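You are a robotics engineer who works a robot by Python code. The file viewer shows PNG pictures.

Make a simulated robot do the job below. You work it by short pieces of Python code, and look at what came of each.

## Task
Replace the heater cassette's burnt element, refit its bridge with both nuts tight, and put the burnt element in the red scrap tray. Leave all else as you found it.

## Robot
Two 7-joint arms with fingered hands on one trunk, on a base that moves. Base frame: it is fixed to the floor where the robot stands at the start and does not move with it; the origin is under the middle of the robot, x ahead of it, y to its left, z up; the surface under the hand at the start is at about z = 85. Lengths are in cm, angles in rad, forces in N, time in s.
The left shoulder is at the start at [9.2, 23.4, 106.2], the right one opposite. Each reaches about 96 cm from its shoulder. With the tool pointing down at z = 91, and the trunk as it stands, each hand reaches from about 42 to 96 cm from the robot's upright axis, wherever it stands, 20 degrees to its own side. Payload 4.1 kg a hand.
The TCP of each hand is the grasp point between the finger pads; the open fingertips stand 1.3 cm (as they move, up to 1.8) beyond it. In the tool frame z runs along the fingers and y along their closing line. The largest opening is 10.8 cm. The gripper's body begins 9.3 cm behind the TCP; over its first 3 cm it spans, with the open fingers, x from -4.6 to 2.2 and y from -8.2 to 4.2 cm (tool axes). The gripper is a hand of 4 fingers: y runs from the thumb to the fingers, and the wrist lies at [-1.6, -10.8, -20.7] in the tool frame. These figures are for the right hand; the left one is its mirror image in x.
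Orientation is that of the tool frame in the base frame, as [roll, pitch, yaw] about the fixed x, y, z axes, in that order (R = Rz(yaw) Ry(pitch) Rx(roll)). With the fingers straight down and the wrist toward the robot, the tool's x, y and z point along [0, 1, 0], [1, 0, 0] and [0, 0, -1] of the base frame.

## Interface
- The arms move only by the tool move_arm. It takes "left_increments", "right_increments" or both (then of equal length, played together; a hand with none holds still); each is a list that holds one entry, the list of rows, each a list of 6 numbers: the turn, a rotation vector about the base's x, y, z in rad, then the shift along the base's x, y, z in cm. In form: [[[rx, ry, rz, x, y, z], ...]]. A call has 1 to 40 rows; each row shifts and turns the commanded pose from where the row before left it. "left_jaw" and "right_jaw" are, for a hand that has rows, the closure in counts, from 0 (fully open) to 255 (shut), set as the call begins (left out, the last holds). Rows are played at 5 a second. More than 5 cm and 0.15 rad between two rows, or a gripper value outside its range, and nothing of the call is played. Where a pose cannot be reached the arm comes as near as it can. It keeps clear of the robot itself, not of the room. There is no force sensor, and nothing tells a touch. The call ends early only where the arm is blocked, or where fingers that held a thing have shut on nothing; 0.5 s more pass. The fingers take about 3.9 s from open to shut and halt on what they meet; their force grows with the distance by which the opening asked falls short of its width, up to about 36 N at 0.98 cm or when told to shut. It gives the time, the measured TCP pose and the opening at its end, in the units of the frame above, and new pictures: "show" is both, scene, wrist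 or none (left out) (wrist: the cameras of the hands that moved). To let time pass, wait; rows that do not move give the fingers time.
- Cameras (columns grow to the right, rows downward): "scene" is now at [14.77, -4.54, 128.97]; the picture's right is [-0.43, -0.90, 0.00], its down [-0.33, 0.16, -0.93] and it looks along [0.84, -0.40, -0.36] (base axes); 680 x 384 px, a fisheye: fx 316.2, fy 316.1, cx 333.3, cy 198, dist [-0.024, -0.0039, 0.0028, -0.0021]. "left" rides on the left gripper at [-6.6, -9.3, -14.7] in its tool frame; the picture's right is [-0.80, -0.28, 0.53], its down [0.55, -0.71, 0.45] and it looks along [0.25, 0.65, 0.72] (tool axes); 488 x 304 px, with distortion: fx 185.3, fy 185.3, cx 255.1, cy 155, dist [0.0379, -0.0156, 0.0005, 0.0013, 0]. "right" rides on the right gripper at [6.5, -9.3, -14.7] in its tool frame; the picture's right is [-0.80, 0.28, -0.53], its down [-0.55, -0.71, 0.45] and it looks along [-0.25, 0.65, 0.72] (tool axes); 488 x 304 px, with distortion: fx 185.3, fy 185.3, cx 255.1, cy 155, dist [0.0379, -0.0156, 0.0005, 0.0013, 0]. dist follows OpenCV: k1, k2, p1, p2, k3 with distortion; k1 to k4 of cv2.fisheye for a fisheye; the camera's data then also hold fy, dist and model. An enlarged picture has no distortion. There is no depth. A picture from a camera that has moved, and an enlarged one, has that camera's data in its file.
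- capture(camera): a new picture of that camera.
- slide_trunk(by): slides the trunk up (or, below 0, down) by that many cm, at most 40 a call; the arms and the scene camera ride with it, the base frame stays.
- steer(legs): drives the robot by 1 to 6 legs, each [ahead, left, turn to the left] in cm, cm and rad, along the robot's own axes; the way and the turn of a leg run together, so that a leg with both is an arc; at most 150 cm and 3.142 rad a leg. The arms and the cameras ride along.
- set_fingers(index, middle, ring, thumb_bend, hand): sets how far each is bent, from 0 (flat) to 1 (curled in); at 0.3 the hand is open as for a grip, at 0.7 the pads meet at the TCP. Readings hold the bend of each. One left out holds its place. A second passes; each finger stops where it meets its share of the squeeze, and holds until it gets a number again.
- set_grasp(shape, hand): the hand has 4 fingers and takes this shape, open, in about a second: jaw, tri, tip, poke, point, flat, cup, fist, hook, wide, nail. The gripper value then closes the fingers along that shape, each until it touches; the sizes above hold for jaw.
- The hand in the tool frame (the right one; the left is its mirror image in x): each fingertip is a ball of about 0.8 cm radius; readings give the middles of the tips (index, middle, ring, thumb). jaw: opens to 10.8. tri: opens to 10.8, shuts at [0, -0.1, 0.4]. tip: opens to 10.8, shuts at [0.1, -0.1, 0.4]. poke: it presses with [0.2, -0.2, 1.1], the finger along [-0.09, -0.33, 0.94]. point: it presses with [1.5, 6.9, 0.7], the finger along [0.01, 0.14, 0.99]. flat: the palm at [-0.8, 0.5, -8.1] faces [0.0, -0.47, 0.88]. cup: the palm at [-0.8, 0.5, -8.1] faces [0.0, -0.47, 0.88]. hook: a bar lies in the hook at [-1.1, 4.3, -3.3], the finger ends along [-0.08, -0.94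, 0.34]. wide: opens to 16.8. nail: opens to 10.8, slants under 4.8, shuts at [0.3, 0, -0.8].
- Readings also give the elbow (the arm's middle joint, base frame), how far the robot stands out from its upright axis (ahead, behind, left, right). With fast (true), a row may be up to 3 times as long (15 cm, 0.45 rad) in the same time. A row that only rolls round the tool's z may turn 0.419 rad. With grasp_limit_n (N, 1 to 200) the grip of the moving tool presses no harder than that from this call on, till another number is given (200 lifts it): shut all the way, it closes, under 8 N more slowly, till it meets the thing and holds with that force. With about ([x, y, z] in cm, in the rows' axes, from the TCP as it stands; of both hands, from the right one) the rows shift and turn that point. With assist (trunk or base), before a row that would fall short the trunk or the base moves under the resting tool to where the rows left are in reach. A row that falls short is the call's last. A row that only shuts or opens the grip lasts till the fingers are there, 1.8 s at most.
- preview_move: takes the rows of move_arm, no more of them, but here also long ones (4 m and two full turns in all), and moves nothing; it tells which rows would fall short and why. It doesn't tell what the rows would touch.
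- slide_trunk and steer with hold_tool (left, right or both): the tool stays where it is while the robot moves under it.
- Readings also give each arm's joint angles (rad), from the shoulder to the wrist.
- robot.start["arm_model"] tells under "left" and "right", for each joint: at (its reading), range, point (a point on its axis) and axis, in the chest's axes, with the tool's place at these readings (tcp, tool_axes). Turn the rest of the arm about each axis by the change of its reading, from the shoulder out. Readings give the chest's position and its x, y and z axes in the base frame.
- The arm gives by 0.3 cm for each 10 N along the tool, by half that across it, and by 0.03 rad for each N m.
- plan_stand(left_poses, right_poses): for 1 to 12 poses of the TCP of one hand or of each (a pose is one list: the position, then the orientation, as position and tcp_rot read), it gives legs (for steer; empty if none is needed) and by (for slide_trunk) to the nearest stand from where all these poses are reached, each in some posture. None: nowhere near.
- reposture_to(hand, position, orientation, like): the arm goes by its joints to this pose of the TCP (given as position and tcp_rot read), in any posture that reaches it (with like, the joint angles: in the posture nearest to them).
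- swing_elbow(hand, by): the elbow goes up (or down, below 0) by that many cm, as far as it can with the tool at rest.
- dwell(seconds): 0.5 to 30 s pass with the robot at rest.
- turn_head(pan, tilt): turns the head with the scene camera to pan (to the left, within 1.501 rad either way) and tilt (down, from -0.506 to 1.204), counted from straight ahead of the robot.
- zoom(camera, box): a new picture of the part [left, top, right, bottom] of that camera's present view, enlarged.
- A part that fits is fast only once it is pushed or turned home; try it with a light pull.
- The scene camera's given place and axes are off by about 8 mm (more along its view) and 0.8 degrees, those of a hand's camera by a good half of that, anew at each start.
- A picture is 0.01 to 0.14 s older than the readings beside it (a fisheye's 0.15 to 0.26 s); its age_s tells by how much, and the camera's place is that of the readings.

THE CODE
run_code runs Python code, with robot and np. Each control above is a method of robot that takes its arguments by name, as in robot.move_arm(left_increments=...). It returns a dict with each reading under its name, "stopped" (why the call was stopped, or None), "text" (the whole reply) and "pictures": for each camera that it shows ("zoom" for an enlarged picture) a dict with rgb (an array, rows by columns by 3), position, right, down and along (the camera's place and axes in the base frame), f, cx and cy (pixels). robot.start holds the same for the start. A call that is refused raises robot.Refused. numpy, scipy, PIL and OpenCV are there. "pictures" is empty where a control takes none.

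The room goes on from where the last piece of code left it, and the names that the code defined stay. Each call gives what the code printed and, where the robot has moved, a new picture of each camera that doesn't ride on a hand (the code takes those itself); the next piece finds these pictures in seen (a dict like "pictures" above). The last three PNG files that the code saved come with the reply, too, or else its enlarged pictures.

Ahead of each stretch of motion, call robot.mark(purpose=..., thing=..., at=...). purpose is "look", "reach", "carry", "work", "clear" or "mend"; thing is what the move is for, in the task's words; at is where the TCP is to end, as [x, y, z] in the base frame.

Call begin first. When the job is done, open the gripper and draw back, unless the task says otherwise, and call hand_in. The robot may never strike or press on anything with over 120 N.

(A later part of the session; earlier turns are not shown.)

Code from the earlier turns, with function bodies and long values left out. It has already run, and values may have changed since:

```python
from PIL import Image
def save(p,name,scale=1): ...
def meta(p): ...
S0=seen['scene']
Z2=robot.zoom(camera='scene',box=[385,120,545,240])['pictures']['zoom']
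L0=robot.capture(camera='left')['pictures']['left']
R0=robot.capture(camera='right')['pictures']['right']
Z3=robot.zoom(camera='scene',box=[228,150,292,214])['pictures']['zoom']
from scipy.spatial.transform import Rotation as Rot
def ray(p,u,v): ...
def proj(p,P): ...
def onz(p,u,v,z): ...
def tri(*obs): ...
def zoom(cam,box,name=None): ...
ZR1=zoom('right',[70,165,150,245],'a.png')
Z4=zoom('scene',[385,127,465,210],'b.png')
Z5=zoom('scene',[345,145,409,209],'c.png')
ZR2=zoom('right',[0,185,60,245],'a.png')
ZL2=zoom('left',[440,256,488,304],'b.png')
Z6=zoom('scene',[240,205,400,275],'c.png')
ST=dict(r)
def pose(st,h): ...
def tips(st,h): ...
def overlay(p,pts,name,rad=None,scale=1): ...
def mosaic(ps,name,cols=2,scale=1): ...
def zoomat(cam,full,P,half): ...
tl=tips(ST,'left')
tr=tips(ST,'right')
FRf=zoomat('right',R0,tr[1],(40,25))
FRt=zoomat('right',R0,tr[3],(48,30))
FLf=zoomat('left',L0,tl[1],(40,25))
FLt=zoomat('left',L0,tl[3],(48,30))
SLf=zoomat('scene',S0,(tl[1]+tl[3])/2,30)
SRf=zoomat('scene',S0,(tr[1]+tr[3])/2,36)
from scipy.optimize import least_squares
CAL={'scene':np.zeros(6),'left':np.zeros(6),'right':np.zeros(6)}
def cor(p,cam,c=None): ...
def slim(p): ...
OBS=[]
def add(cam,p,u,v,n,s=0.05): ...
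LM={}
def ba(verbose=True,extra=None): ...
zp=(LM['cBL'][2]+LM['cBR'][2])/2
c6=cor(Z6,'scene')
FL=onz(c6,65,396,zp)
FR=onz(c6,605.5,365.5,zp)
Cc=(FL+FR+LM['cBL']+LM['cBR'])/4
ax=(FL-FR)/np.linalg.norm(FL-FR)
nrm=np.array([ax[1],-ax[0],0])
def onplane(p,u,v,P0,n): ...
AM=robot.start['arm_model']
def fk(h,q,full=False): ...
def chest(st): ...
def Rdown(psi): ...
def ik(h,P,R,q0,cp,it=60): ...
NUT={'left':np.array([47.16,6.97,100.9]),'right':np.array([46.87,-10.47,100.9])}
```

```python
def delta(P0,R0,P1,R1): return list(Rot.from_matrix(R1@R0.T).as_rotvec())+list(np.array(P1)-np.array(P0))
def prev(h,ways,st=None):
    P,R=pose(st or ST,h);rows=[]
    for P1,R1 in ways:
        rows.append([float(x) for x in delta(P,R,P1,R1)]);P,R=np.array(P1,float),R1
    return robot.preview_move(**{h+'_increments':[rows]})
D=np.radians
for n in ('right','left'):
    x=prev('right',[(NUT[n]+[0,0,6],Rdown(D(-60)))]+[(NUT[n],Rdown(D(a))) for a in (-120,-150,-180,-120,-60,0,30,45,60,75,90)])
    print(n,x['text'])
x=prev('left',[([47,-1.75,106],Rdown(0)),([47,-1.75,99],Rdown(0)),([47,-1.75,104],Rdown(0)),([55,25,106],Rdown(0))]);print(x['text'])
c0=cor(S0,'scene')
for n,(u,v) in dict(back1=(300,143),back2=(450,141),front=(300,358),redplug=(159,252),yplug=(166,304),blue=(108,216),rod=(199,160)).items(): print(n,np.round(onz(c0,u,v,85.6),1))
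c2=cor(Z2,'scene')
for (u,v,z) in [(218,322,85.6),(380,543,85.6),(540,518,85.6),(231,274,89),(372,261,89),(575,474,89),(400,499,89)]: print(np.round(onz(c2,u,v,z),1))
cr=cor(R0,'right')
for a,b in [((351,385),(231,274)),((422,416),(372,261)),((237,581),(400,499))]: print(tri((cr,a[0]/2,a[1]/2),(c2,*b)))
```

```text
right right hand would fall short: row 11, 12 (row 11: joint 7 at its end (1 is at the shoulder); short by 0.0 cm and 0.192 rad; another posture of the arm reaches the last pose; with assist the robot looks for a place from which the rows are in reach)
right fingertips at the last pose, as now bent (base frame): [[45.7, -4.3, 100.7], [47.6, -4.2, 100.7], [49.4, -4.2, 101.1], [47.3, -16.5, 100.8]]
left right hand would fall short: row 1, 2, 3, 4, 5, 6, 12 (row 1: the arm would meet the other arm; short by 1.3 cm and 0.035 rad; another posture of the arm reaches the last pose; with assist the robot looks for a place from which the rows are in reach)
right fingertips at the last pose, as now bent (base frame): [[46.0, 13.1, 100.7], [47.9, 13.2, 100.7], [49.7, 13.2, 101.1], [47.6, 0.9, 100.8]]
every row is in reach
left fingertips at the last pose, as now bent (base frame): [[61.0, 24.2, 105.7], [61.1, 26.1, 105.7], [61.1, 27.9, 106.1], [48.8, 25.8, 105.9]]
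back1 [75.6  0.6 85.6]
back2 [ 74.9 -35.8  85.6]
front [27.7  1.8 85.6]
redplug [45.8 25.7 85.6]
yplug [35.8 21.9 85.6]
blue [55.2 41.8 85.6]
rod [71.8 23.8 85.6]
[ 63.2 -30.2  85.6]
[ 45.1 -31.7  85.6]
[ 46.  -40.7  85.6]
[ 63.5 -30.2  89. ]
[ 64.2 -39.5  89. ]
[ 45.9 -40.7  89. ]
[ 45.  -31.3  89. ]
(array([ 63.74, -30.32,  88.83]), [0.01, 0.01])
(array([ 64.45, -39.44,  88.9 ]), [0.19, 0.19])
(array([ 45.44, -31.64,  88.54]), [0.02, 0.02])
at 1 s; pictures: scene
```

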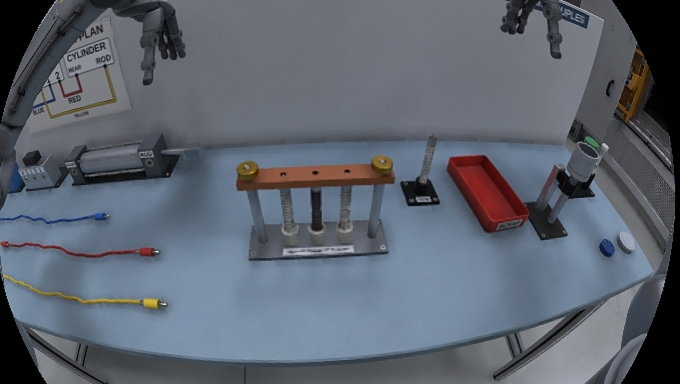

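```python
CMD={h:(pose(ST,h)[0].copy(),Rdown(0)) for h in('left','right')}
LOG=[]
def psi_of(R): return np.degrees(np.arctan2(R[1,1],R[0,1]))
def upd(r):
    global ST
    ST={**ST,**{k:v for k,v in r.items() if k!='pictures'}}
    return r
def rep(h):
    P,R=pose(ST,h);Pc,Rc=CMD[h]
    print(f"t={ST['time_s']} {h} P={P} psi={psi_of(R):.1f} dP={np.round(P-Pc,2)} dR={np.round(Rot.from_matrix(R@Rc.T).as_rotvec(),4)} open={ST[h+'_opening']} stop={ST['stopped']}")
def rows_for(h,ways,step=3.0,rstep=0.14):
    P,R=CMD[h];rows=[]
    for w in ways:
        P1,R1=np.array(w[0],float),w[1];s=w[2] if len(w)>2 else step
        d=np.array(delta(P,R,P1,R1))
        n=max(1,int(np.ceil(max(np.linalg.norm(d[3:])/s,np.linalg.norm(d[:3])/rstep)-1e-6)))
        rows+=[[float(x) for x in d/n]]*n;P,R=P1,R1
    return rows,(P,R)
def go(h,ways,jaw=None,step=3.0,rstep=0.14,pad=0,quiet=False,**kw):
    rows,end=rows_for(h,ways,step,rstep);rows+=[[0.]*6]*pad
    a={h+'_increments':[rows]}
    if jaw is not None: a[h+'_jaw']=int(jaw)
    r=upd(robot.move_arm(**a,**kw));CMD[h]=end
    LOG.append((h,end,{k:v for k,v in r.items() if k not in('pictures','text')}))
    if not quiet or r['stopped']: rep(h)
    if r['stopped']: print(r['text'])
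    return r
def cnt(w): return int(round(255*(1-w/10.8)))
robot.mark(purpose="reach",thing="right nut",at=[46.9,-10.5,101.4])
r=upd(robot.set_grasp(shape='tri',hand='right'))
r=go('right',[([49.5,-17.5,111],Rdown(D(-35)))],jaw=cnt(4.8),show='wrist')
print(r['text'])
R1=r['pictures']['right'];save(R1,'a.png',2);ST1=dict(ST)
```

```text
t=4.8 right P=[ 49.27 -17.18 111.22] psi=-35.1 dP=[-0.23  0.32  0.22] dR=[-0.0005  0.0011 -0.0019] open=4.86 stop=None
time_s: 4.8
left_position: [64.04, 22.35, 111.04]
left_tcp_rot: [-3.14, 0.0, 1.571]
left_opening: 10.74
left_shape: jaw
left_bend: [0.3, 0.3, 0.3, 0.3]
left_fingertips: [[-0.96, 6.07, 0.4], [1.04, 6.22, 0.41], [2.83, 6.13, -0.05], [0.7, -6.08, 0.22]]
left_joint angles: [1.424, 1.056, -0.654, 1.962, 1.278, -1.827, 1.073]
left_elbow: [38.43, 47.85, 111.86]
right_position: [49.27, -17.18, 111.22]
right_tcp_rot: [-3.141, 0.001, 0.958]
right_opening: 4.86
right_shape: tri
right_bend: [0.52, 0.52, 0.95, 0.52]
right_fingertips: [[0.81, 3.2, 0.4], [-1.04, 3.23, 0.41], [-2.68, -0.68, -5.92], [-0.27, -3.1, 0.34]]
right_joint angles: [2.126, 1.169, -1.375, 1.936, -1.517, 1.854, -1.407]
right_elbow: [31.32, -44.6, 129.62]
right joints allow a turn about the tool's z of: [4.887, -1.396]
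trunk travel left (down, up): [-55.1, 38.9]
robot x, y, heading: [-0.25, -0.06, 0.005]
stands out: [72.3, 28.9, 55.6, 51.6]
chest position: [0.41, 0.01, 104.3]
chest axes: [[1.0, 0.0, -0.0039], [0.0, 1.0, -0.0002], [0.0039, 0.0002, 1.0]]
head pan, tilt: [-0.098, 0.75]
at 5 s; pictures: scene, a.png
```

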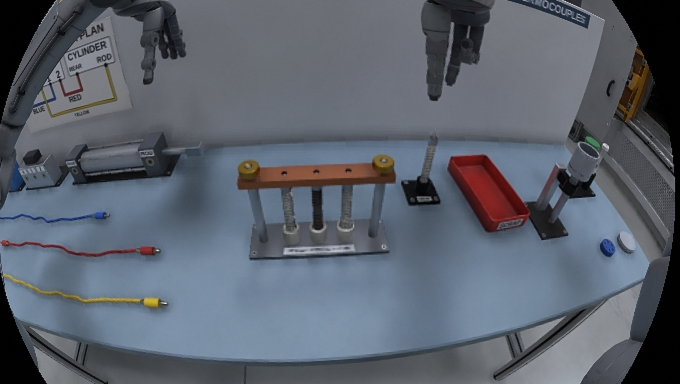

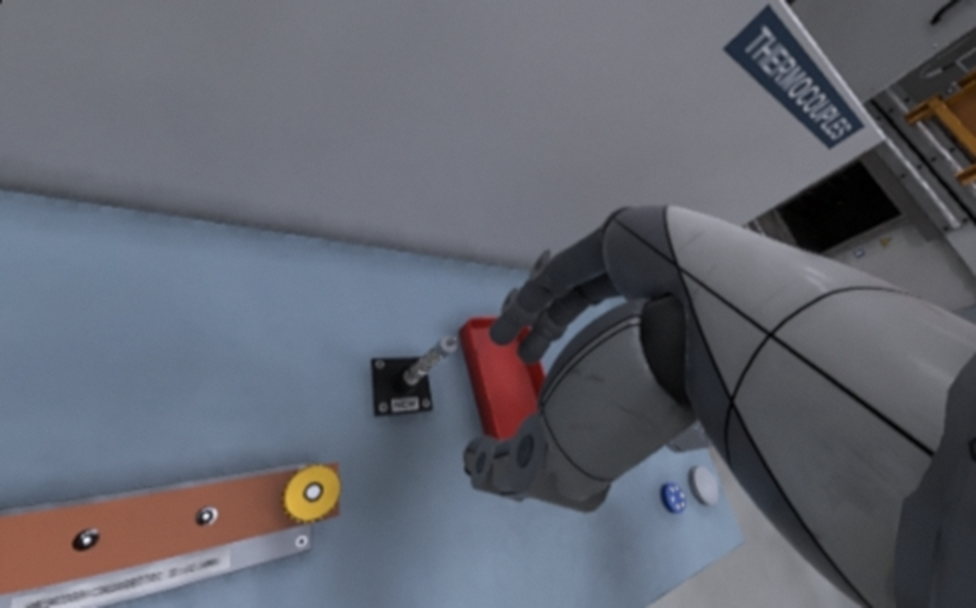

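```python
A1=zoom('right',[116,224,196,280]);A2=zoom('right',[28,240,118,296]);A3=zoom('right',[170,162,246,212]);A4=zoom('right',[205,140,310,260])
for p in (A1,A2,A3,A4): print(meta(p),p['rgb'].shape)
mosaic([A1,A2,A3,A4],'a.png')
S1=seen['scene'];print(meta(S1))
B1=zoom('scene',[300,130,450,265],'b.png');print(meta(B1))
B2=zoom('scene',[412,45,476,109],'c.png');print(meta(B2),[np.round(proj(cor(B2,'scene'),t),1) for t in tips(ST,'right')])
```

```text
{'position': [45.48, -6.39, 126.04], 'right': [-0.2291, -0.8143, 0.5333], 'down': [-0.8928, -0.0425, -0.4485], 'along': [0.3879, -0.5789, -0.7173], 'f': 1034.4, 'cx': 788.6, 'cy': -378.3, 'age_s': 0.04} (308, 488, 3)
{'position': [45.48, -6.39, 126.04], 'right': [-0.2291, -0.8143, 0.5333], 'down': [-0.8928, -0.0425, -0.4485], 'along': [0.3879, -0.5789, -0.7173], 'f': 994.0, 'cx': 1208.9, 'cy': -442.9, 'age_s': 0.04} (308, 488, 3)
{'position': [45.48, -6.39, 126.04], 'right': [-0.2291, -0.8143, 0.5333], 'down': [-0.8928, -0.0425, -0.4485], 'along': [0.3879, -0.5789, -0.7173], 'f': 1145.9, 'cx': 533.7, 'cy': -42.9, 'age_s': 0.04} (308, 488, 3)
{'position': [45.48, -6.39, 126.04], 'right': [-0.2291, -0.8143, 0.5333], 'down': [-0.8928, -0.0425, -0.4485], 'along': [0.3879, -0.5789, -0.7173], 'f': 480.4, 'cx': 238.0, 'cy': 38.8, 'age_s': 0.04} (308, 488, 3)
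{'position': [14.5, -0.86, 125.22], 'right': [-0.0984, -0.9951, 0.0006], 'down': [-0.6813, 0.0669, -0.729], 'along': [0.7254, -0.0721, -0.6846], 'f': 316.2, 'cx': 333.3, 'cy': 198.0, 'fy': 316.1, 'dist': [-0.024, -0.0039, 0.0028, -0.0021], 'model': 'fisheye', 'age_s': 0.199}
{'position': [14.5, -0.86, 125.22], 'right': [-0.0984, -0.9951, 0.0006], 'down': [-0.6813, 0.0669, -0.729], 'along': [0.7254, -0.0721, -0.6846], 'f': 1351.7, 'cx': 145.4, 'cy': 342.3, 'age_s': 0.199}
{'position': [14.5, -0.86, 125.22], 'right': [-0.0984, -0.9951, 0.0006], 'down': [-0.6813, 0.0669, -0.729], 'along': [0.7254, -0.0721, -0.6846], 'f': 2412.1, 'cx': -627.4, 'cy': 1395.4, 'age_s': 0.199} [array([253.3, 375.8]), array([372.2, 399.1]), array([583.3,  14.6]), array([214. , 530.2])]
at 5 s; pictures: a.png, b.png, c.png
```

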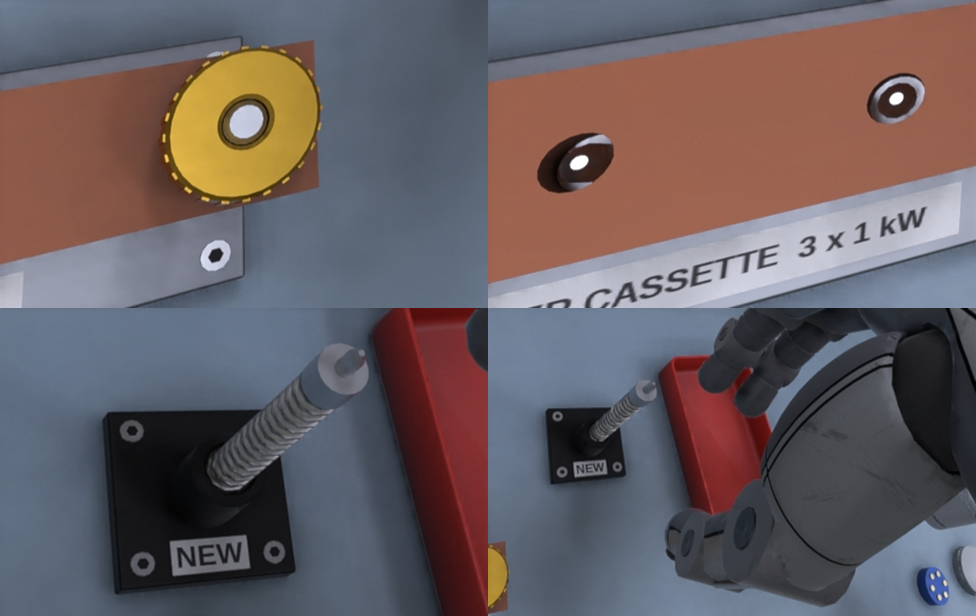

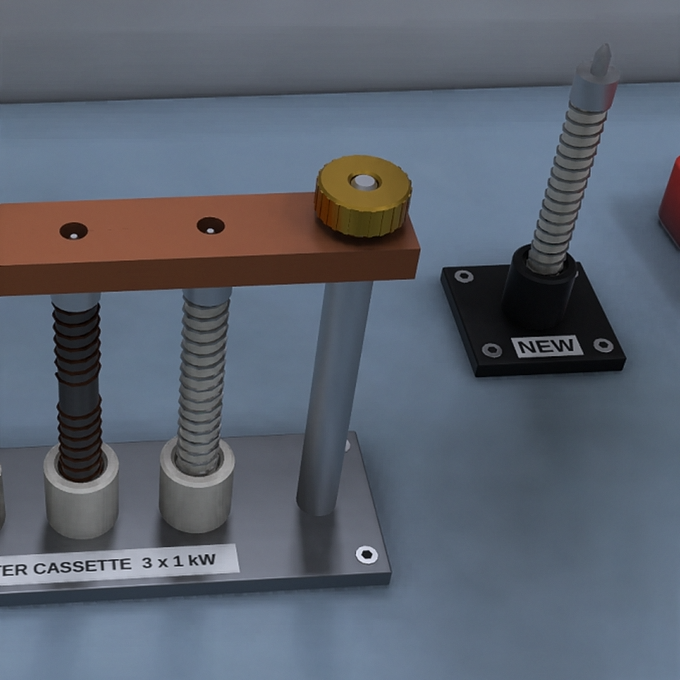

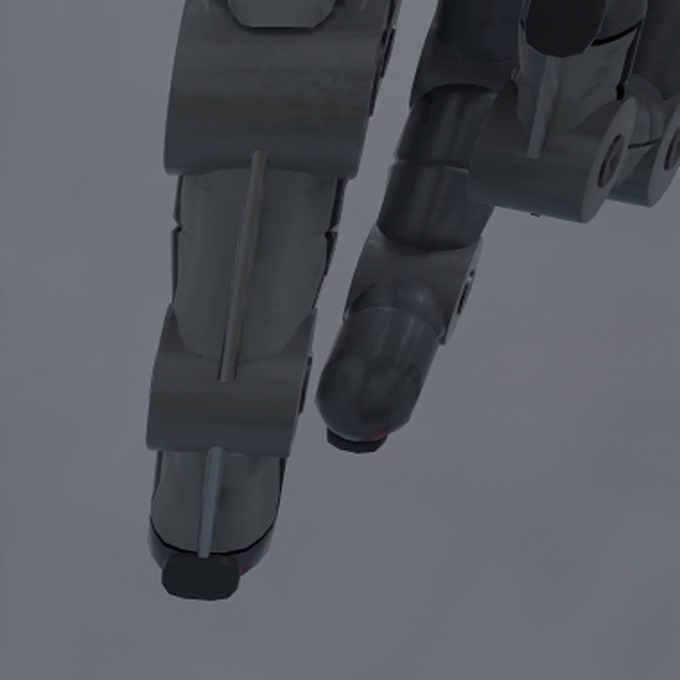

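```python
add('right',A1,246,121.5,'studR');add('scene',Z5,381.5,217,'studR');add('scene',B1,364.5,181,'studR')
add('right',A1,215.5,255,'cFR');add('scene',Z6,605.5,365.5,'cFR');add('scene',B1,366.5,554,'cFR')
add('right',A1,318.5,187,'brFR');add('scene',Z5,485.5,344,'brFR');add('scene',B1,419.5,248.5,'brFR')
add('right',A2,579-488,162,'pinM');add('scene',B1,74,237,'pinM')
add('right',A2,896-488,98.5,'pinR');add('scene',B1,210,231.5,'pinR');add('scene',Z5,92.5,312,'pinR')
add('right',A3,143,563-308,'nFL');add('scene',B1,491.5,350,'nFL')
add('right',A3,274,551.5-308,'nFR');add('scene',B1,603,345,'nFR')
add('right',A3,131.5,430.5-308,'nBL');add('scene',B1,463.5,276,'nBL');add('scene',Z4,160,470,'nBL')
add('right',A3,361,353-308,'ntip');add('scene',B1,605,45,'ntip')
add('scene',B2,365,392,tips(ST,'right')[1],0.12);add('scene',B2,210,528,tips(ST,'right')[3],0.2)
ba()
P=LM['studR']
r=go('right',[(P+[0,0,4.5],Rdown(D(-95)))],show='wrist')
R2=r['pictures']['right'];save(R2,'a.png',2);ST2=dict(ST);print(r['text'])
```

```text
scene [-1.283e-01 -1.263e-01  4.317e-01 -1.000e-04  2.600e-03 -1.120e-02] [0.209 0.218 0.156 0.005 0.003 0.002]
left [-0.1184 -0.234   0.1633  0.0013 -0.0005 -0.0019] [0.153 0.151 0.418 0.005 0.005 0.004]
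right [ 0.2664  0.0006  0.2857 -0.0011  0.0075 -0.0088] [0.121 0.132 0.165 0.004 0.003 0.003]
brFR [ 45.49 -12.15  99.34] [0.12 0.11 0.12]
cBL [49.9   8.39 86.  ] [0.32 0.16 0.4 ]
cBR [ 49.72 -12.03  85.88] [0.12 0.12 0.18]
cFR [ 44.33 -11.93  86.03] [0.12 0.11 0.15]
nBL [ 59.37 -19.55  85.93] [0.12 0.1  0.18]
nFL [ 54.56 -19.48  85.94] [0.1  0.1  0.13]
nFR [ 54.52 -24.28  85.91] [0.1  0.1  0.13]
ntip [ 56.94 -21.95  99.02] [0.09 0.08 0.09]
pinM [47.08 -1.83 99.21] [0.12 0.11 0.14]
pinR [47.04 -6.   99.15] [0.12 0.1  0.13]
studR [ 46.99 -10.59 100.83] [0.12 0.1  0.12]
[('s', 'tip', 0.23), ('s', 'tip', 0.18), ('s', 'tip', 0.07), ('s', 'tip', 0.07), ('s', 'tip', 0.11), ('s', 'tip', 0.13), ('s', 'tip', 0.1), ('s', 'tip', 0.3), ('r', 'tip', 0.1), ('r', 'tip', 0.04), ('r', 'tip', 0.07), ('l', 'tip', 0.03), ('l', 'tip', 0.1), ('l', 'tip', 0.1), ('r', 'tip', 0.26), ('l', 'tip', 0.38), ('r', 'nFL', 0.01), ('s', 'nFL', 0.05), ('r', 'nFR', 0.03), ('s', 'nFR', 0.06), ('r', 'ntip', 0.02), ('s', 'ntip', 0.04), ('r', 'cBR', 0.0), ('s', 'cBR', 0.01), ('l', 'cBL', 0.01), ('s', 'cBL', 0.02), ('r', 'studR', 0.0), ('s', 'studR', 0.04), ('s', 'studR', 0.04), ('r', 'cFR', 0.02), ('s', 'cFR', 0.07), ('s', 'cFR', 0.06), ('r', 'brFR', 0.03), ('s', 'brFR', 0.05), ('s', 'brFR', 0.03), ('r', 'pinM', 0.02), ('s', 'pinM', 0.02), ('r', 'pinR', 0.0), ('s', 'pinR', 0.04), ('s', 'pinR', 0.04), ('r', 'nFL', 0.01), ('s', 'nFL', 0.05), ('r', 'nFR', 0.02), ('s', 'nFR', 0.07), ('r', 'nBL', 0.04), ('s', 'nBL', 0.07), ('s', 'nBL', 0.05), ('r', 'ntip', 0.02), ('s', 'ntip', 0.05), ('s', 'tip', 0.09), ('s', 'tip', 0.01)]
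t=7.5 right P=[ 46.83 -10.64 105.42] psi=-95.2 dP=[-0.16 -0.05  0.09] dR=[-0.004  -0.0047 -0.0027] open=4.86 stop=None
time_s: 7.5
left_position: [64.07, 22.53, 110.98]
left_tcp_rot: [-3.14, 0.0, 1.571]
left_opening: 10.74
left_shape: jaw
left_bend: [0.3, 0.3, 0.3, 0.3]
left_fingertips: [[-0.96, 6.07, 0.4], [1.04, 6.22, 0.41], [2.83, 6.13, -0.05], [0.7, -6.08, 0.22]]
left_joint angles: [1.422, 1.056, -0.654, 1.963, 1.278, -1.826, 1.073]
left_elbow: [38.43, 47.85, 111.86]
right_position: [46.83, -10.64, 105.42]
right_tcp_rot: [3.138, -0.005, -0.09]
right_opening: 4.86
right_shape: tri
right_bend: [0.52, 0.52, 0.95, 0.52]
right_fingertips: [[0.81, 3.2, 0.4], [-1.04, 3.23, 0.41], [-2.68, -0.68, -5.92], [-0.27, -3.1, 0.34]]
right_joint angles: [2.403, 0.754, -1.991, 1.719, -0.97, 1.82, -0.424]
right_elbow: [33.33, -28.94, 136.69]
right joints allow a turn about the tool's z of: [3.84, -2.618]
trunk travel left (down, up): [-55.1, 38.9]
robot x, y, heading: [-0.25, -0.06, 0.005]
stands out: [72.3, 28.9, 55.7, 36.1]
chest position: [0.47, 0.08, 104.44]
chest axes: [[1.0, 0.0, -0.0041], [0.0, 1.0, -0.0009], [0.0041, 0.0009, 1.0]]
head pan, tilt: [-0.098, 0.75]
at 8 s; pictures: scene, a.png
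```

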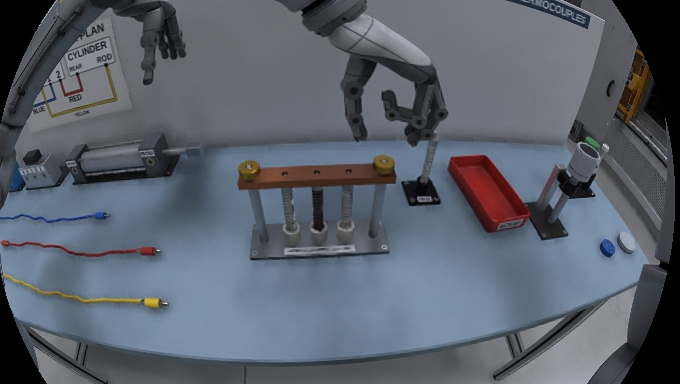

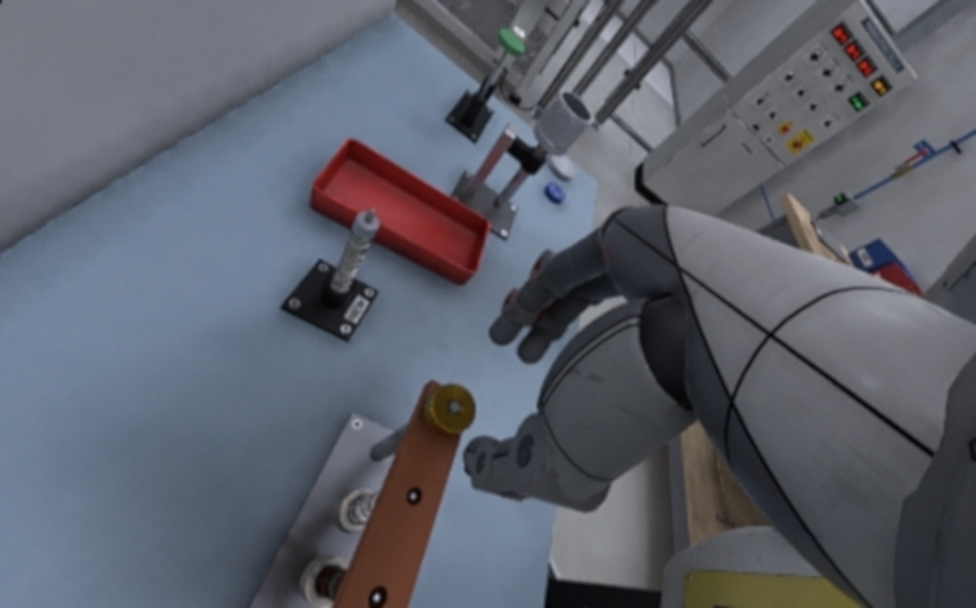

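```python
A1=zoom('right',[170,180,250,230]);A2=zoom('right',[150,236,260,304]);A3=zoom('right',[115,100,230,172]);A4=zoom('right',[205,145,310,250])
mosaic([A1,A2,A3,A4],'a.png')
S2=seen['scene'];print(meta(S2))
B1=zoom('scene',[300,130,450,265],'b.png');print(meta(B1))
B2=zoom('scene',[345,105,430,190]);overlay(cor(B2,'scene'),tips(ST,'right'),'c.png',0.8);print(meta(B2),[np.round(proj(cor(B2,'scene'),t),1) for t in tips(ST,'right')])
print([np.round(proj(cor(A4,'right'),t),1) for t in tips(ST,'right')])
```

```text
{'position': [14.52, -0.78, 125.28], 'right': [-0.0984, -0.9951, 0.0013], 'down': [-0.6814, 0.0664, -0.7289], 'along': [0.7253, -0.0726, -0.6846], 'f': 316.2, 'cx': 333.3, 'cy': 198.0, 'fy': 316.1, 'dist': [-0.024, -0.0039, 0.0028, -0.0021], 'model': 'fisheye', 'age_s': 0.212}
{'position': [14.52, -0.78, 125.28], 'right': [-0.0984, -0.9951, 0.0013], 'down': [-0.6814, 0.0664, -0.7289], 'along': [0.7253, -0.0726, -0.6846], 'f': 1351.7, 'cx': 145.4, 'cy': 342.3, 'age_s': 0.212}
{'position': [14.52, -0.78, 125.28], 'right': [-0.0984, -0.9951, 0.0013], 'down': [-0.6814, 0.0664, -0.7289], 'along': [0.7253, -0.0726, -0.6846], 'f': 2345.2, 'cx': -87.1, 'cy': 739.1, 'age_s': 0.212} [array([521.9, 232.6]), array([546.2, 295.7]), array([370. , -43.7]), array([140.7, 263.3])]
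[array([227.9,  55.1]), array([266.9,  81.4]), array([422.3, 140.1]), array([195.1, 229.4])]
at 8 s; pictures: a.png, b.png, c.png
```

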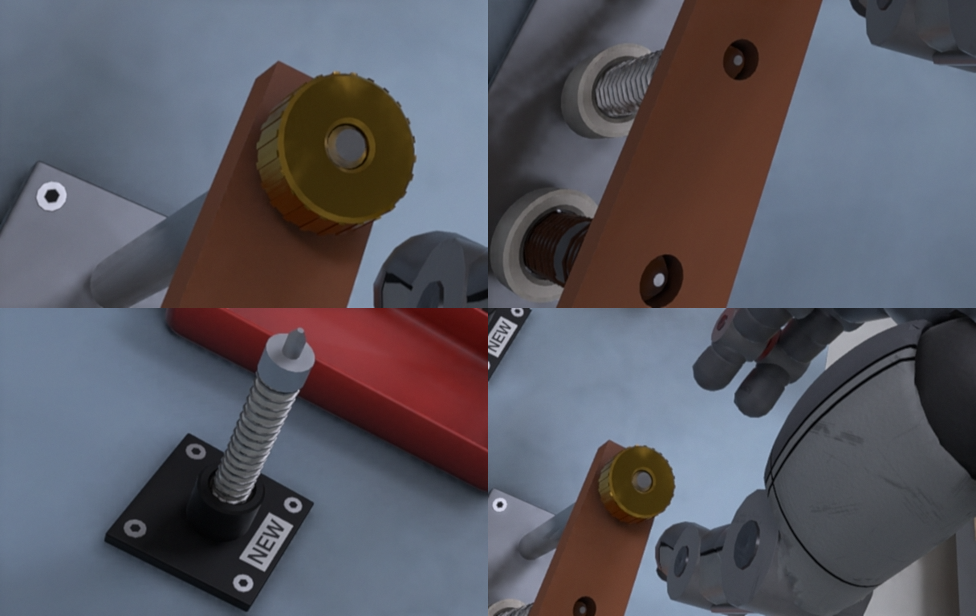

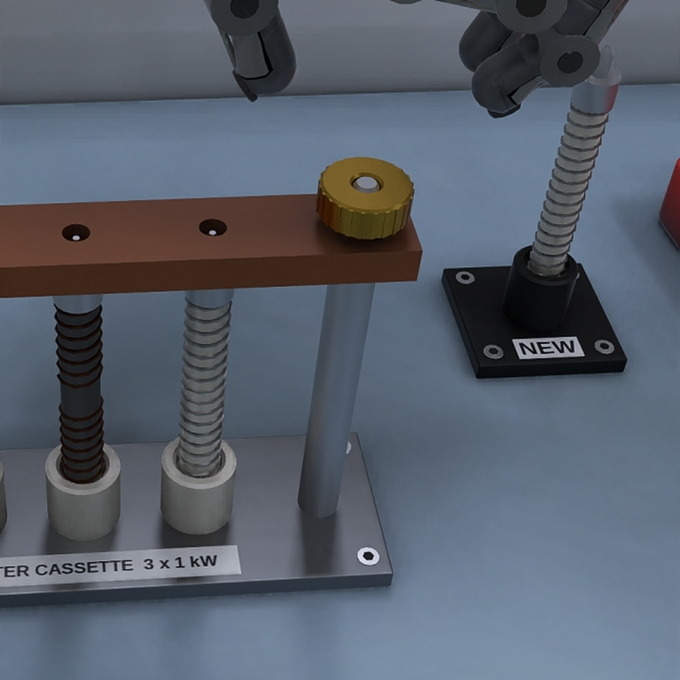

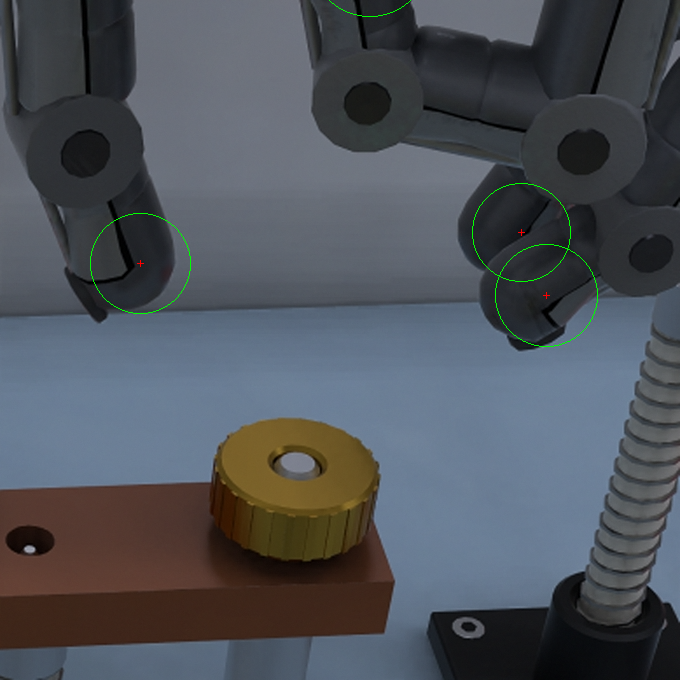

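```python
add('right',A1,349.5,145,'studR');add('scene',B1,366.5,183,'studR');add('scene',B2,297.5,462.5,'studR')
add('right',A1,51.5,196,'cBR');add('scene',B1,368,555.5,'cFR');add('scene',B2,394.5,579,'brFR')
add('right',A2,737.5-488,60,'pinR');add('right',A2,659-488,279.5,'pinM');add('scene',B1,212.5,233,'pinR');add('scene',B1,76.5,239,'pinM')
add('right',A3,243,582.5-308,'nFL');add('right',A3,293,504.5-308,'nFR');add('right',A3,135,528-308,'nBL');add('right',A3,196,451.5-308,'nBR');add('right',ZR1,331,136,'nBR');add('right',A3,300.5,330-308,'ntip')
add('scene',B1,493,351.5,'nFL');add('scene',B1,604.5,346.5,'nFR');add('scene',B1,465,277.5,'nBL')
t=tips(ST,'right')
add('scene',B2,506,230,t[0],0.15);add('scene',B2,529,293,t[1],0.15);add('scene',B2,122,258,t[3],0.2)
add('right',A4,713-488,369-308,t[0],0.15);add('right',A4,755-488,396-308,t[1],0.15);add('right',A4,682-488,548-308,t[3],0.25)
ba()
for p,st in ((R0,robot.start),(R1,ST1),(R2,ST2)):
    P,R=pose(st,'right');print(np.round(R.T@(p['position']-P),3),np.round(R.T@p['along'],4))
    Pf,Rf=fk('right',st['right_joint angles']);c,C=chest(st);print('fk',np.round(c+C@Pf-P,2))
```

```text
scene [ 0.0856 -0.0589  0.4964  0.0019 -0.0007 -0.0128] [0.122 0.178 0.127 0.004 0.002 0.002]
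left [-0.1116 -0.2479  0.1398  0.0013 -0.0004 -0.0028] [0.153 0.15  0.417 0.005 0.005 0.004]
right [ 0.2921 -0.139   0.4628 -0.0019  0.0061 -0.0114] [0.071 0.074 0.085 0.003 0.002 0.002]
brFR [ 45.62 -12.27  99.26] [0.06 0.05 0.09]
cBL [49.9   8.34 86.02] [0.32 0.14 0.39]
cBR [ 49.81 -12.09  85.9 ] [0.05 0.05 0.14]
cFR [ 44.44 -12.02  86.01] [0.07 0.05 0.13]
nBL [ 59.46 -19.57  85.97] [0.06 0.06 0.14]
nBR [ 59.43 -24.3   85.98] [0.05 0.06 0.16]
nFL [ 54.66 -19.52  85.96] [0.05 0.04 0.12]
nFR [ 54.63 -24.32  85.93] [0.05 0.05 0.12]
ntip [ 57.05 -21.98  99.01] [0.04 0.04 0.08]
pinM [47.18 -1.93 99.13] [0.05 0.05 0.08]
pinR [47.15 -6.1  99.08] [0.05 0.04 0.08]
studR [ 47.12 -10.7  100.76] [0.05 0.04 0.07]
[('s', 'tip', 0.27), ('s', 'tip', 0.22), ('s', 'tip', 0.09), ('s', 'tip', 0.06), ('s', 'tip', 0.11), ('s', 'tip', 0.15), ('s', 'tip', 0.13), ('s', 'tip', 0.33), ('r', 'tip', 0.11), ('r', 'tip', 0.12), ('r', 'tip', 0.14), ('l', 'tip', 0.03), ('l', 'tip', 0.1), ('l', 'tip', 0.11), ('r', 'tip', 0.07), ('l', 'tip', 0.39), ('r', 'nFL', 0.02), ('s', 'nFL', 0.07), ('r', 'nFR', 0.03), ('s', 'nFR', 0.09), ('r', 'ntip', 0.03), ('s', 'ntip', 0.05), ('r', 'cBR', 0.01), ('s', 'cBR', 0.03), ('l', 'cBL', 0.01), ('s', 'cBL', 0.03), ('r', 'studR', 0.01), ('s', 'studR', 0.06), ('s', 'studR', 0.02), ('r', 'cFR', 0.03), ('s', 'cFR', 0.09), ('s', 'cFR', 0.04), ('r', 'brFR', 0.02), ('s', 'brFR', 0.07), ('s', 'brFR', 0.02), ('r', 'pinM', 0.03), ('s', 'pinM', 0.01), ('r', 'pinR', 0.01), ('s', 'pinR', 0.02), ('s', 'pinR', 0.05), ('r', 'nFL', 0.01), ('s', 'nFL', 0.03), ('r', 'nFR', 0.01), ('s', 'nFR', 0.04), ('r', 'nBL', 0.02), ('s', 'nBL', 0.05), ('s', 'nBL', 0.07), ('r', 'ntip', 0.01), ('s', 'ntip', 0.04), ('s', 'tip', 0.07), ('s', 'tip', 0.07), ('r', 'studR', 0.02), ('s', 'studR', 0.02), ('s', 'studR',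 0.04), ('r', 'cBR', 0.01), ('s', 'cFR', 0.04), ('s', 'brFR', 0.05), ('r', 'pinR', 0.01), ('r', 'pinM', 0.02), ('s', 'pinR', 0.04), ('s', 'pinM', 0.02), ('r', 'nFL', 0.01), ('r', 'nFR', 0.01), ('r', 'nBL', 0.03), ('r', 'nBR', 0.01), ('r', 'nBR', 0.01), ('r', 'ntip', 0.01), ('s', 'nFL', 0.04), ('s', 'nFR', 0.06), ('s', 'nBL', 0.06), ('s', 'tip', 0.21), ('s', 'tip', 0.21), ('s', 'tip', 0.24), ('r', 'tip', 0.13), ('r', 'tip', 0.11), ('r', 'tip', 0.12)]
[  6.612  -9.302 -14.757] [-0.2466  0.6511  0.7179]
fk [-0.69  0.1   0.24]
[  6.632  -9.315 -14.821] [-0.2497  0.6507  0.7172]
fk [-0.46 -0.    0.2 ]
[  6.536  -9.447 -14.692] [-0.2501  0.6496  0.718 ]
fk [-0.41  0.21  0.22]
at 8 s; pictures: none, as the robot has not moved
```

```python
MOUNT={'left':[],'right':[]}
def camframe(p):
    A=np.column_stack([p['right'],p['down'],p['along']]);U,_,V=np.linalg.svd(A);return np.array(p['position']),U@V
def addmount(h,p,st):
    P,R=pose(st,h);c,A=camframe(p);MOUNT[h].append((R.T@(c-P),R.T@A))
for p,st in ((R0,robot.start),(R1,ST1),(R2,ST2)): addmount('right',p,st)
addmount('left',L0,robot.start)
MOFF={'right':np.array([6.55,-9.32,-14.73]),'left':np.array([-6.56,-9.32,-14.73])}
def tcpc(h,p):
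    M=Rot.from_matrix(np.array([m[1] for m in MOUNT[h]])).mean().as_matrix()
    c,A=camframe(p);R=A@M.T;return c-R@MOFF[h],R
HP={}
def look(h,r=None,quiet=False):
    p=r['pictures'][h] if r is not None and h in r['pictures'] else robot.capture(camera=h)['pictures'][h]
    addmount(h,p,ST);P,R=tcpc(h,p);HP[h]=(P,R,p);Pc,Rc=CMD[h]
    if not quiet: print(f"t={ST['time_s']} {h} P={np.round(P,2)} psi={psi_of(R):.1f} dP={np.round(P-Pc,2)} dR={np.round(Rot.from_matrix(R@Rc.T).as_rotvec(),4)} open={ST[h+'_opening']} {ST['stopped'] or ''}")
    return p
def tipsc(h):
    P,R,_=HP[h];return np.array([P+R@np.array(t) for t in ST[h+'_fingertips']])
look('right');look('left')
SR=np.array([47.12,-10.69,100.74])
r=go('right',[(SR+[0.12,-0.05,1.6],Rdown(D(-140))),(SR+[0.12,-0.05,0.1],Rdown(D(-155)),0.6)],jaw=cnt(4.3),show='wrist',quiet=True)
R3=look('right',r);print(ST['right_fingertips'],ST['right_joint angles'])
A1=zoom('right',[205,155,305,225]);save(R3,'b.png',2)
B2=zoom('scene',[350,125,420,195],'c.png')
overlay(cor(A1,'right'),list(tipsc('right'))+[LM['studR']],'a.png',0.8,2)
```

```text
t=7.5 right P=[ 46.81 -10.5  105.38] psi=-95.1 dP=[-0.18  0.09  0.06] dR=[-0.0026 -0.0027 -0.0019] open=4.86 
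t=7.5 left P=[ 63.97  22.47 110.95] psi=0.0 dP=[-0.17  0.26 -0.14] dR=[-0.0008  0.0014  0.0003] open=10.74 
t=9.7 right P=[ 46.99 -10.59 100.91] psi=-155.1 dP=[-0.25  0.15  0.07] dR=[-0.0051  0.0001 -0.0011] open=4.39 
[[0.88, 2.83, 0.39], [-0.99, 2.92, 0.39], [-2.68, -0.68, -5.92], [-0.18, -2.99, 0.23]] [2.306, 0.738, -2.231, 1.602, -0.485, 1.716, 0.305]
at 10 s; pictures: scene, b.png, c.png, a.png
```

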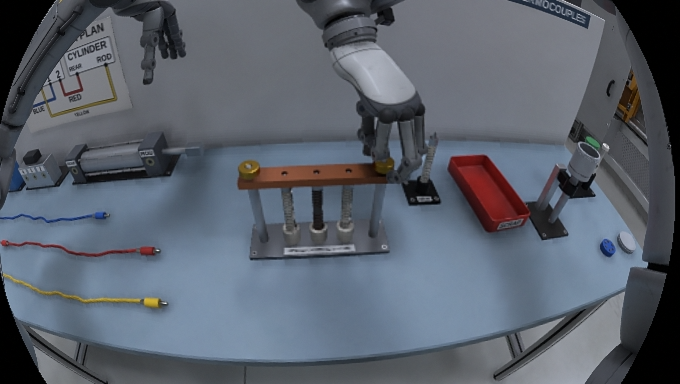

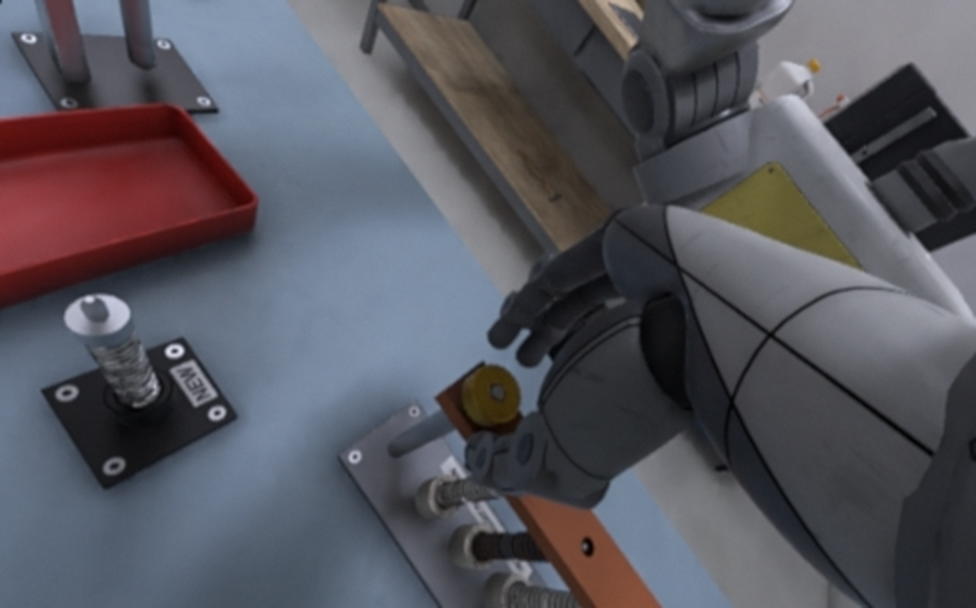

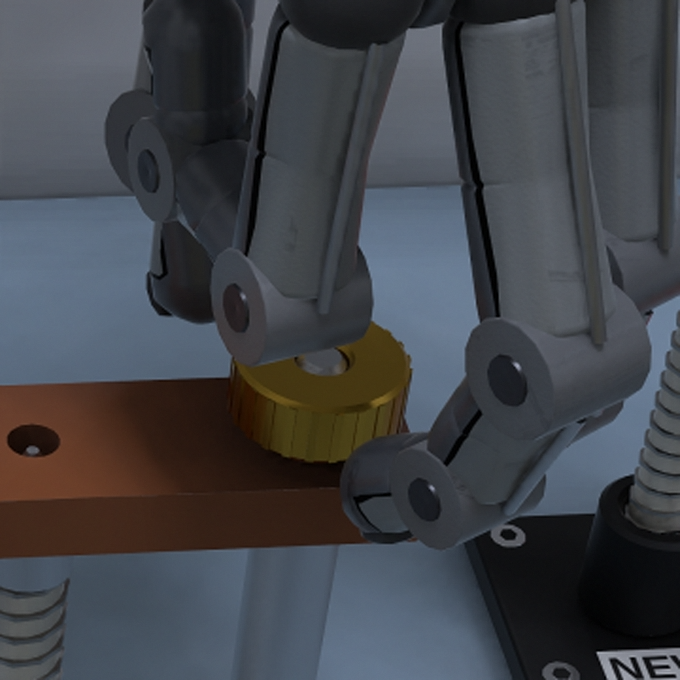

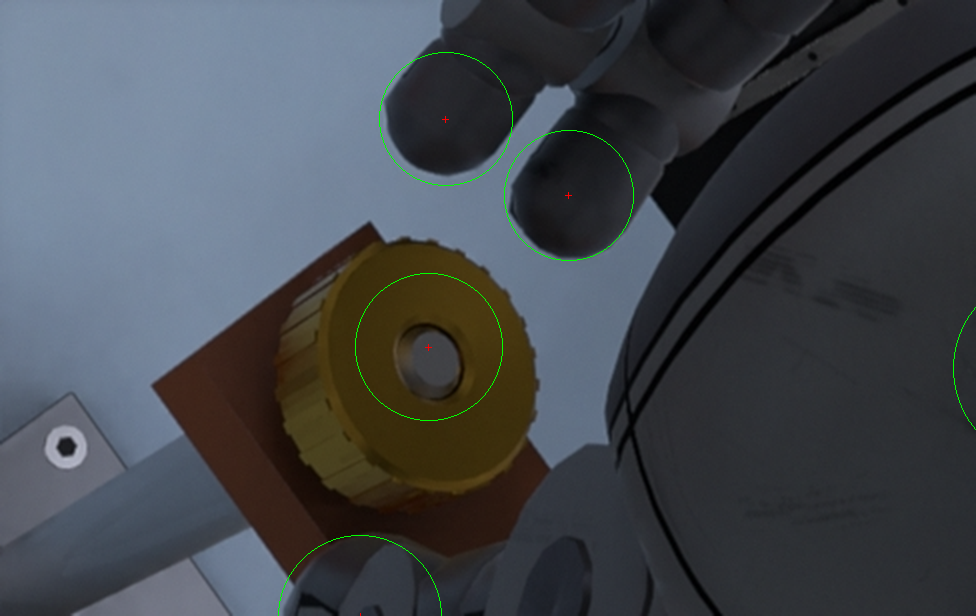

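```python
A2=zoom('right',[10,140,125,250]);A3=zoom('right',[160,185,240,240]);A4=zoom('right',[255,250,335,300])
mosaic([A2,A3,A4,A1],'a.png')
for p,ns in ((A2,['nFL','nFR','nBL','nBR','ntip']),(A3,['cBR','cFR']),(A4,['pinR']),(A1,['studR','brFR','cFR'])):
    print([(n,np.round(proj(cor(p,'right'),LM[n]),1)) for n in ns])
```

```text
[('nFL', array([325.3, 183.3])), ('nFR', array([266.8,  97.1])), ('nBL', array([183. , 255.7])), ('nBR', array([117.1, 155.4])), ('ntip', array([145.6,  21.8]))]
[('cBR', array([116.9, 238.3])), ('cFR', array([282.9, 115.3]))]
[('pinR', array([ 72.9, -75. ]))]
[('studR', array([214.2, 173.3])), ('brFR', array([182.4, 105.4])), ('cFR', array([ 33.1, 221.8]))]
at 10 s; pictures: a.png
```

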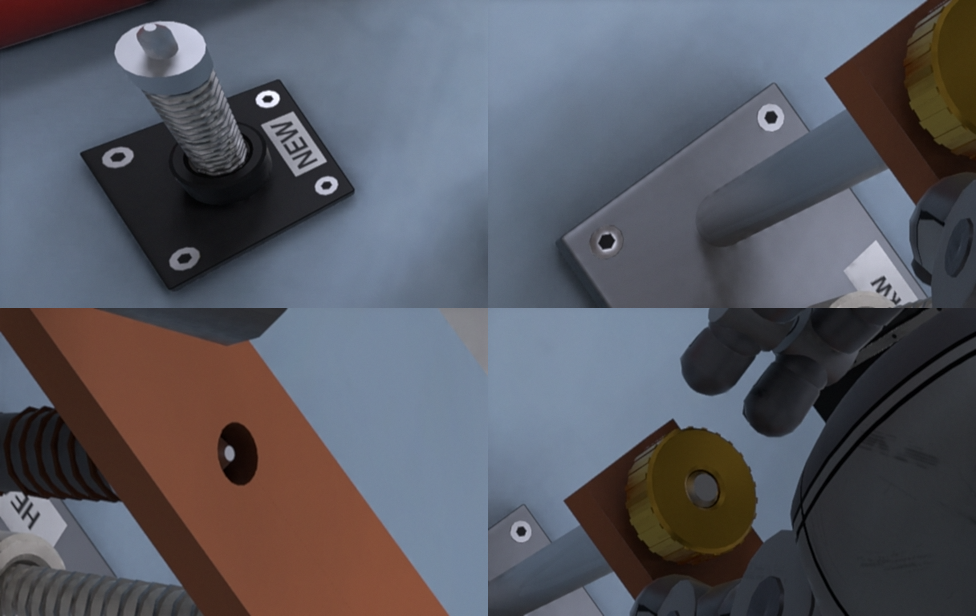

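```python
for n,(u,v) in dict(nFL=(326.5,185.5),nFR=(267.5,99),nBL=(184.5,258.5),nBR=(118,157),ntip=(150,27)).items(): add('right',A2,u,v,n)
add('right',A3,607-488,241,'cBR');add('right',A3,771-488,117.5,'cFR');add('right',A4,229.5,453-308,'pinM')
add('right',A1,218,179,'studR');add('right',A1,185,110.3,'brFR')
# hand camera poses are steadier than the scene camera's: weight them higher
OBS=[(c,p,u,v,n,(0.02 if c!='scene' and isinstance(n,str) else s)) for c,p,u,v,n,s in OBS]
ba()
P,R,_=HP['right'];print('stud in tool',R.T@(LM['studR']-P))
print(np.mean([m[0] for m in MOUNT['right']],0))
```

```text
scene [-6.000e-04 -6.120e-02  5.319e-01  2.400e-03  2.000e-04 -1.300e-02] [0.072 0.121 0.086 0.003 0.001 0.001]
left [-0.1117 -0.2477  0.1397  0.0013 -0.0004 -0.0027] [0.152 0.149 0.415 0.005 0.005 0.004]
right [ 0.1685 -0.1983  0.4459 -0.0032  0.0086 -0.0108] [0.037 0.036 0.051 0.001 0.001 0.001]
brFR [ 45.68 -12.21  99.25] [0.02 0.02 0.06]
cBL [49.9   8.35 86.06] [0.32 0.13 0.38]
cBR [ 49.86 -12.08  85.97] [0.02 0.01 0.08]
cFR [ 44.49 -12.    85.98] [0.02 0.02 0.08]
nBL [ 59.47 -19.52  86.01] [0.02 0.02 0.09]
nBR [ 59.43 -24.28  86.03] [0.02 0.02 0.08]
nFL [ 54.69 -19.49  85.99] [0.01 0.02 0.08]
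nFR [ 54.65 -24.27  85.98] [0.02 0.02 0.08]
ntip [ 57.07 -21.92  99.03] [0.02 0.02 0.06]
pinM [47.27 -1.89 99.08] [0.02 0.02 0.06]
pinR [47.23 -6.06 99.07] [0.02 0.02 0.07]
studR [ 47.19 -10.64 100.76] [0.02 0.01 0.06]
[('s', 'tip', 0.28), ('s', 'tip', 0.23), ('s', 'tip', 0.08), ('s', 'tip', 0.08), ('s', 'tip', 0.09), ('s', 'tip', 0.15), ('s', 'tip', 0.15), ('s', 'tip', 0.34), ('r', 'tip', 0.11), ('r', 'tip', 0.18), ('r', 'tip', 0.16), ('l', 'tip', 0.03), ('l', 'tip', 0.1), ('l', 'tip', 0.11), ('r', 'tip', 0.12), ('l', 'tip', 0.39), ('r', 'nFL', 0.02), ('s', 'nFL', 0.07), ('r', 'nFR', 0.02), ('s', 'nFR', 0.09), ('r', 'ntip', 0.02), ('s', 'ntip', 0.04), ('r', 'cBR', 0.0), ('s', 'cBR', 0.09), ('l', 'cBL', 0.0), ('s', 'cBL', 0.03), ('r', 'studR', 0.02), ('s', 'studR', 0.06), ('s', 'studR', 0.02), ('r', 'cFR', 0.01), ('s', 'cFR', 0.09), ('s', 'cFR', 0.06), ('r', 'brFR', 0.01), ('s', 'brFR', 0.05), ('s', 'brFR', 0.03), ('r', 'pinM', 0.04), ('s', 'pinM', 0.01), ('r', 'pinR', 0.03), ('s', 'pinR', 0.01), ('s', 'pinR', 0.06), ('r', 'nFL', 0.01), ('s', 'nFL', 0.04), ('r', 'nFR', 0.04), ('s', 'nFR', 0.03), ('r', 'nBL', 0.01), ('s', 'nBL', 0.06), ('s', 'nBL', 0.07), ('r', 'ntip', 0.01), ('s', 'ntip', 0.05), ('s', 'tip', 0.13), ('s', 'tip', 0.01), ('r', 'studR', 0.03), ('s', 'studR', 0.03), ('s', 'studR', 0.04), ('r', 'cBR', 0.01), ('s', 'cFR', 0.05), ('s', 'brFR', 0.06), ('r', 'pinR', 0.03), ('r', 'pinM', 0.03), ('s', 'pinR', 0.03), ('s', 'pinM', 0.02), ('r', 'nFL', 0.03), ('r', 'nFR', 0.03), ('r', 'nBL', 0.01), ('r', 'nBR', 0.01), ('r', 'nBR', 0.02), ('r', 'ntip', 0.02), ('s', 'nFL', 0.03), ('s', 'nFR', 0.05), ('s', 'nBL', 0.07), ('s', 'tip', 0.27), ('s', 'tip', 0.27), ('s', 'tip', 0.3), ('r', 'tip', 0.18), ('r', 'tip', 0.11), ('r', 'tip', 0.12), ('r', 'nFL', 0.02), ('r', 'nFR', 0.01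), ('r', 'nBL', 0.01), ('r', 'nBR', 0.01), ('r', 'ntip', 0.04), ('r', 'cBR', 0.01), ('r', 'cFR', 0.01), ('r', 'pinM', 0.01), ('r', 'studR', 0.02), ('r', 'brFR', 0.01)]
stud in tool [ 0.13808662 -0.15824743  0.15601286]
[  6.55169349  -9.37933951 -14.7213158 ]
at 10 s; pictures: none, as the robot has not moved
```

```python
SR=np.array([47.19,-10.64,100.74])
OFF=np.array([0.25,-0.15,-0.07])
r=go('right',[(SR+OFF,Rdown(D(-155)))],jaw=cnt(1.6),grasp_limit_n=25,pad=4,quiet=True)
look('right');print(ST['right_fingertips'],ST['right_bend'])
A1=zoom('right',[205,160,295,220])
robot.mark(purpose="work",thing="right nut",at=list(SR))
r=go('right',[(SR+OFF+[0,0,0.03],Rdown(D(-90)))],rstep=0.14,quiet=True)
look('right');print(ST['right_fingertips'],ST['right_bend'])
A2=zoom('right',[205,160,295,220]);mosaic([A1,A2],'a.png')
B2=zoom('scene',[350,125,420,195],'c.png')
```

```text
t=11.2 right P=[ 47.17 -10.67 100.79] psi=-155.2 dP=[-0.27  0.12  0.12] dR=[-0.0051  0.0002 -0.0029] open=2.08 
[[1.06, 1.75, 0.39], [-0.88, 1.74, 0.35], [-2.69, -0.7, -6.61], [-0.16, -1.93, 0.34]] [0.64, 0.63, 0.99, 0.62]
t=13.5 right P=[ 47.22 -10.64 100.79] psi=-90.2 dP=[-0.22  0.15  0.09] dR=[-0.0033  0.0004 -0.0029] open=2.2 
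[[0.92, 1.65, 0.42], [-0.99, 1.74, 0.42], [-2.68, -0.43, -7.19], [-0.16, -1.93, 0.34]] [0.63, 0.63, 1.0, 0.62]
at 13 s; pictures: scene, a.png, c.png
```

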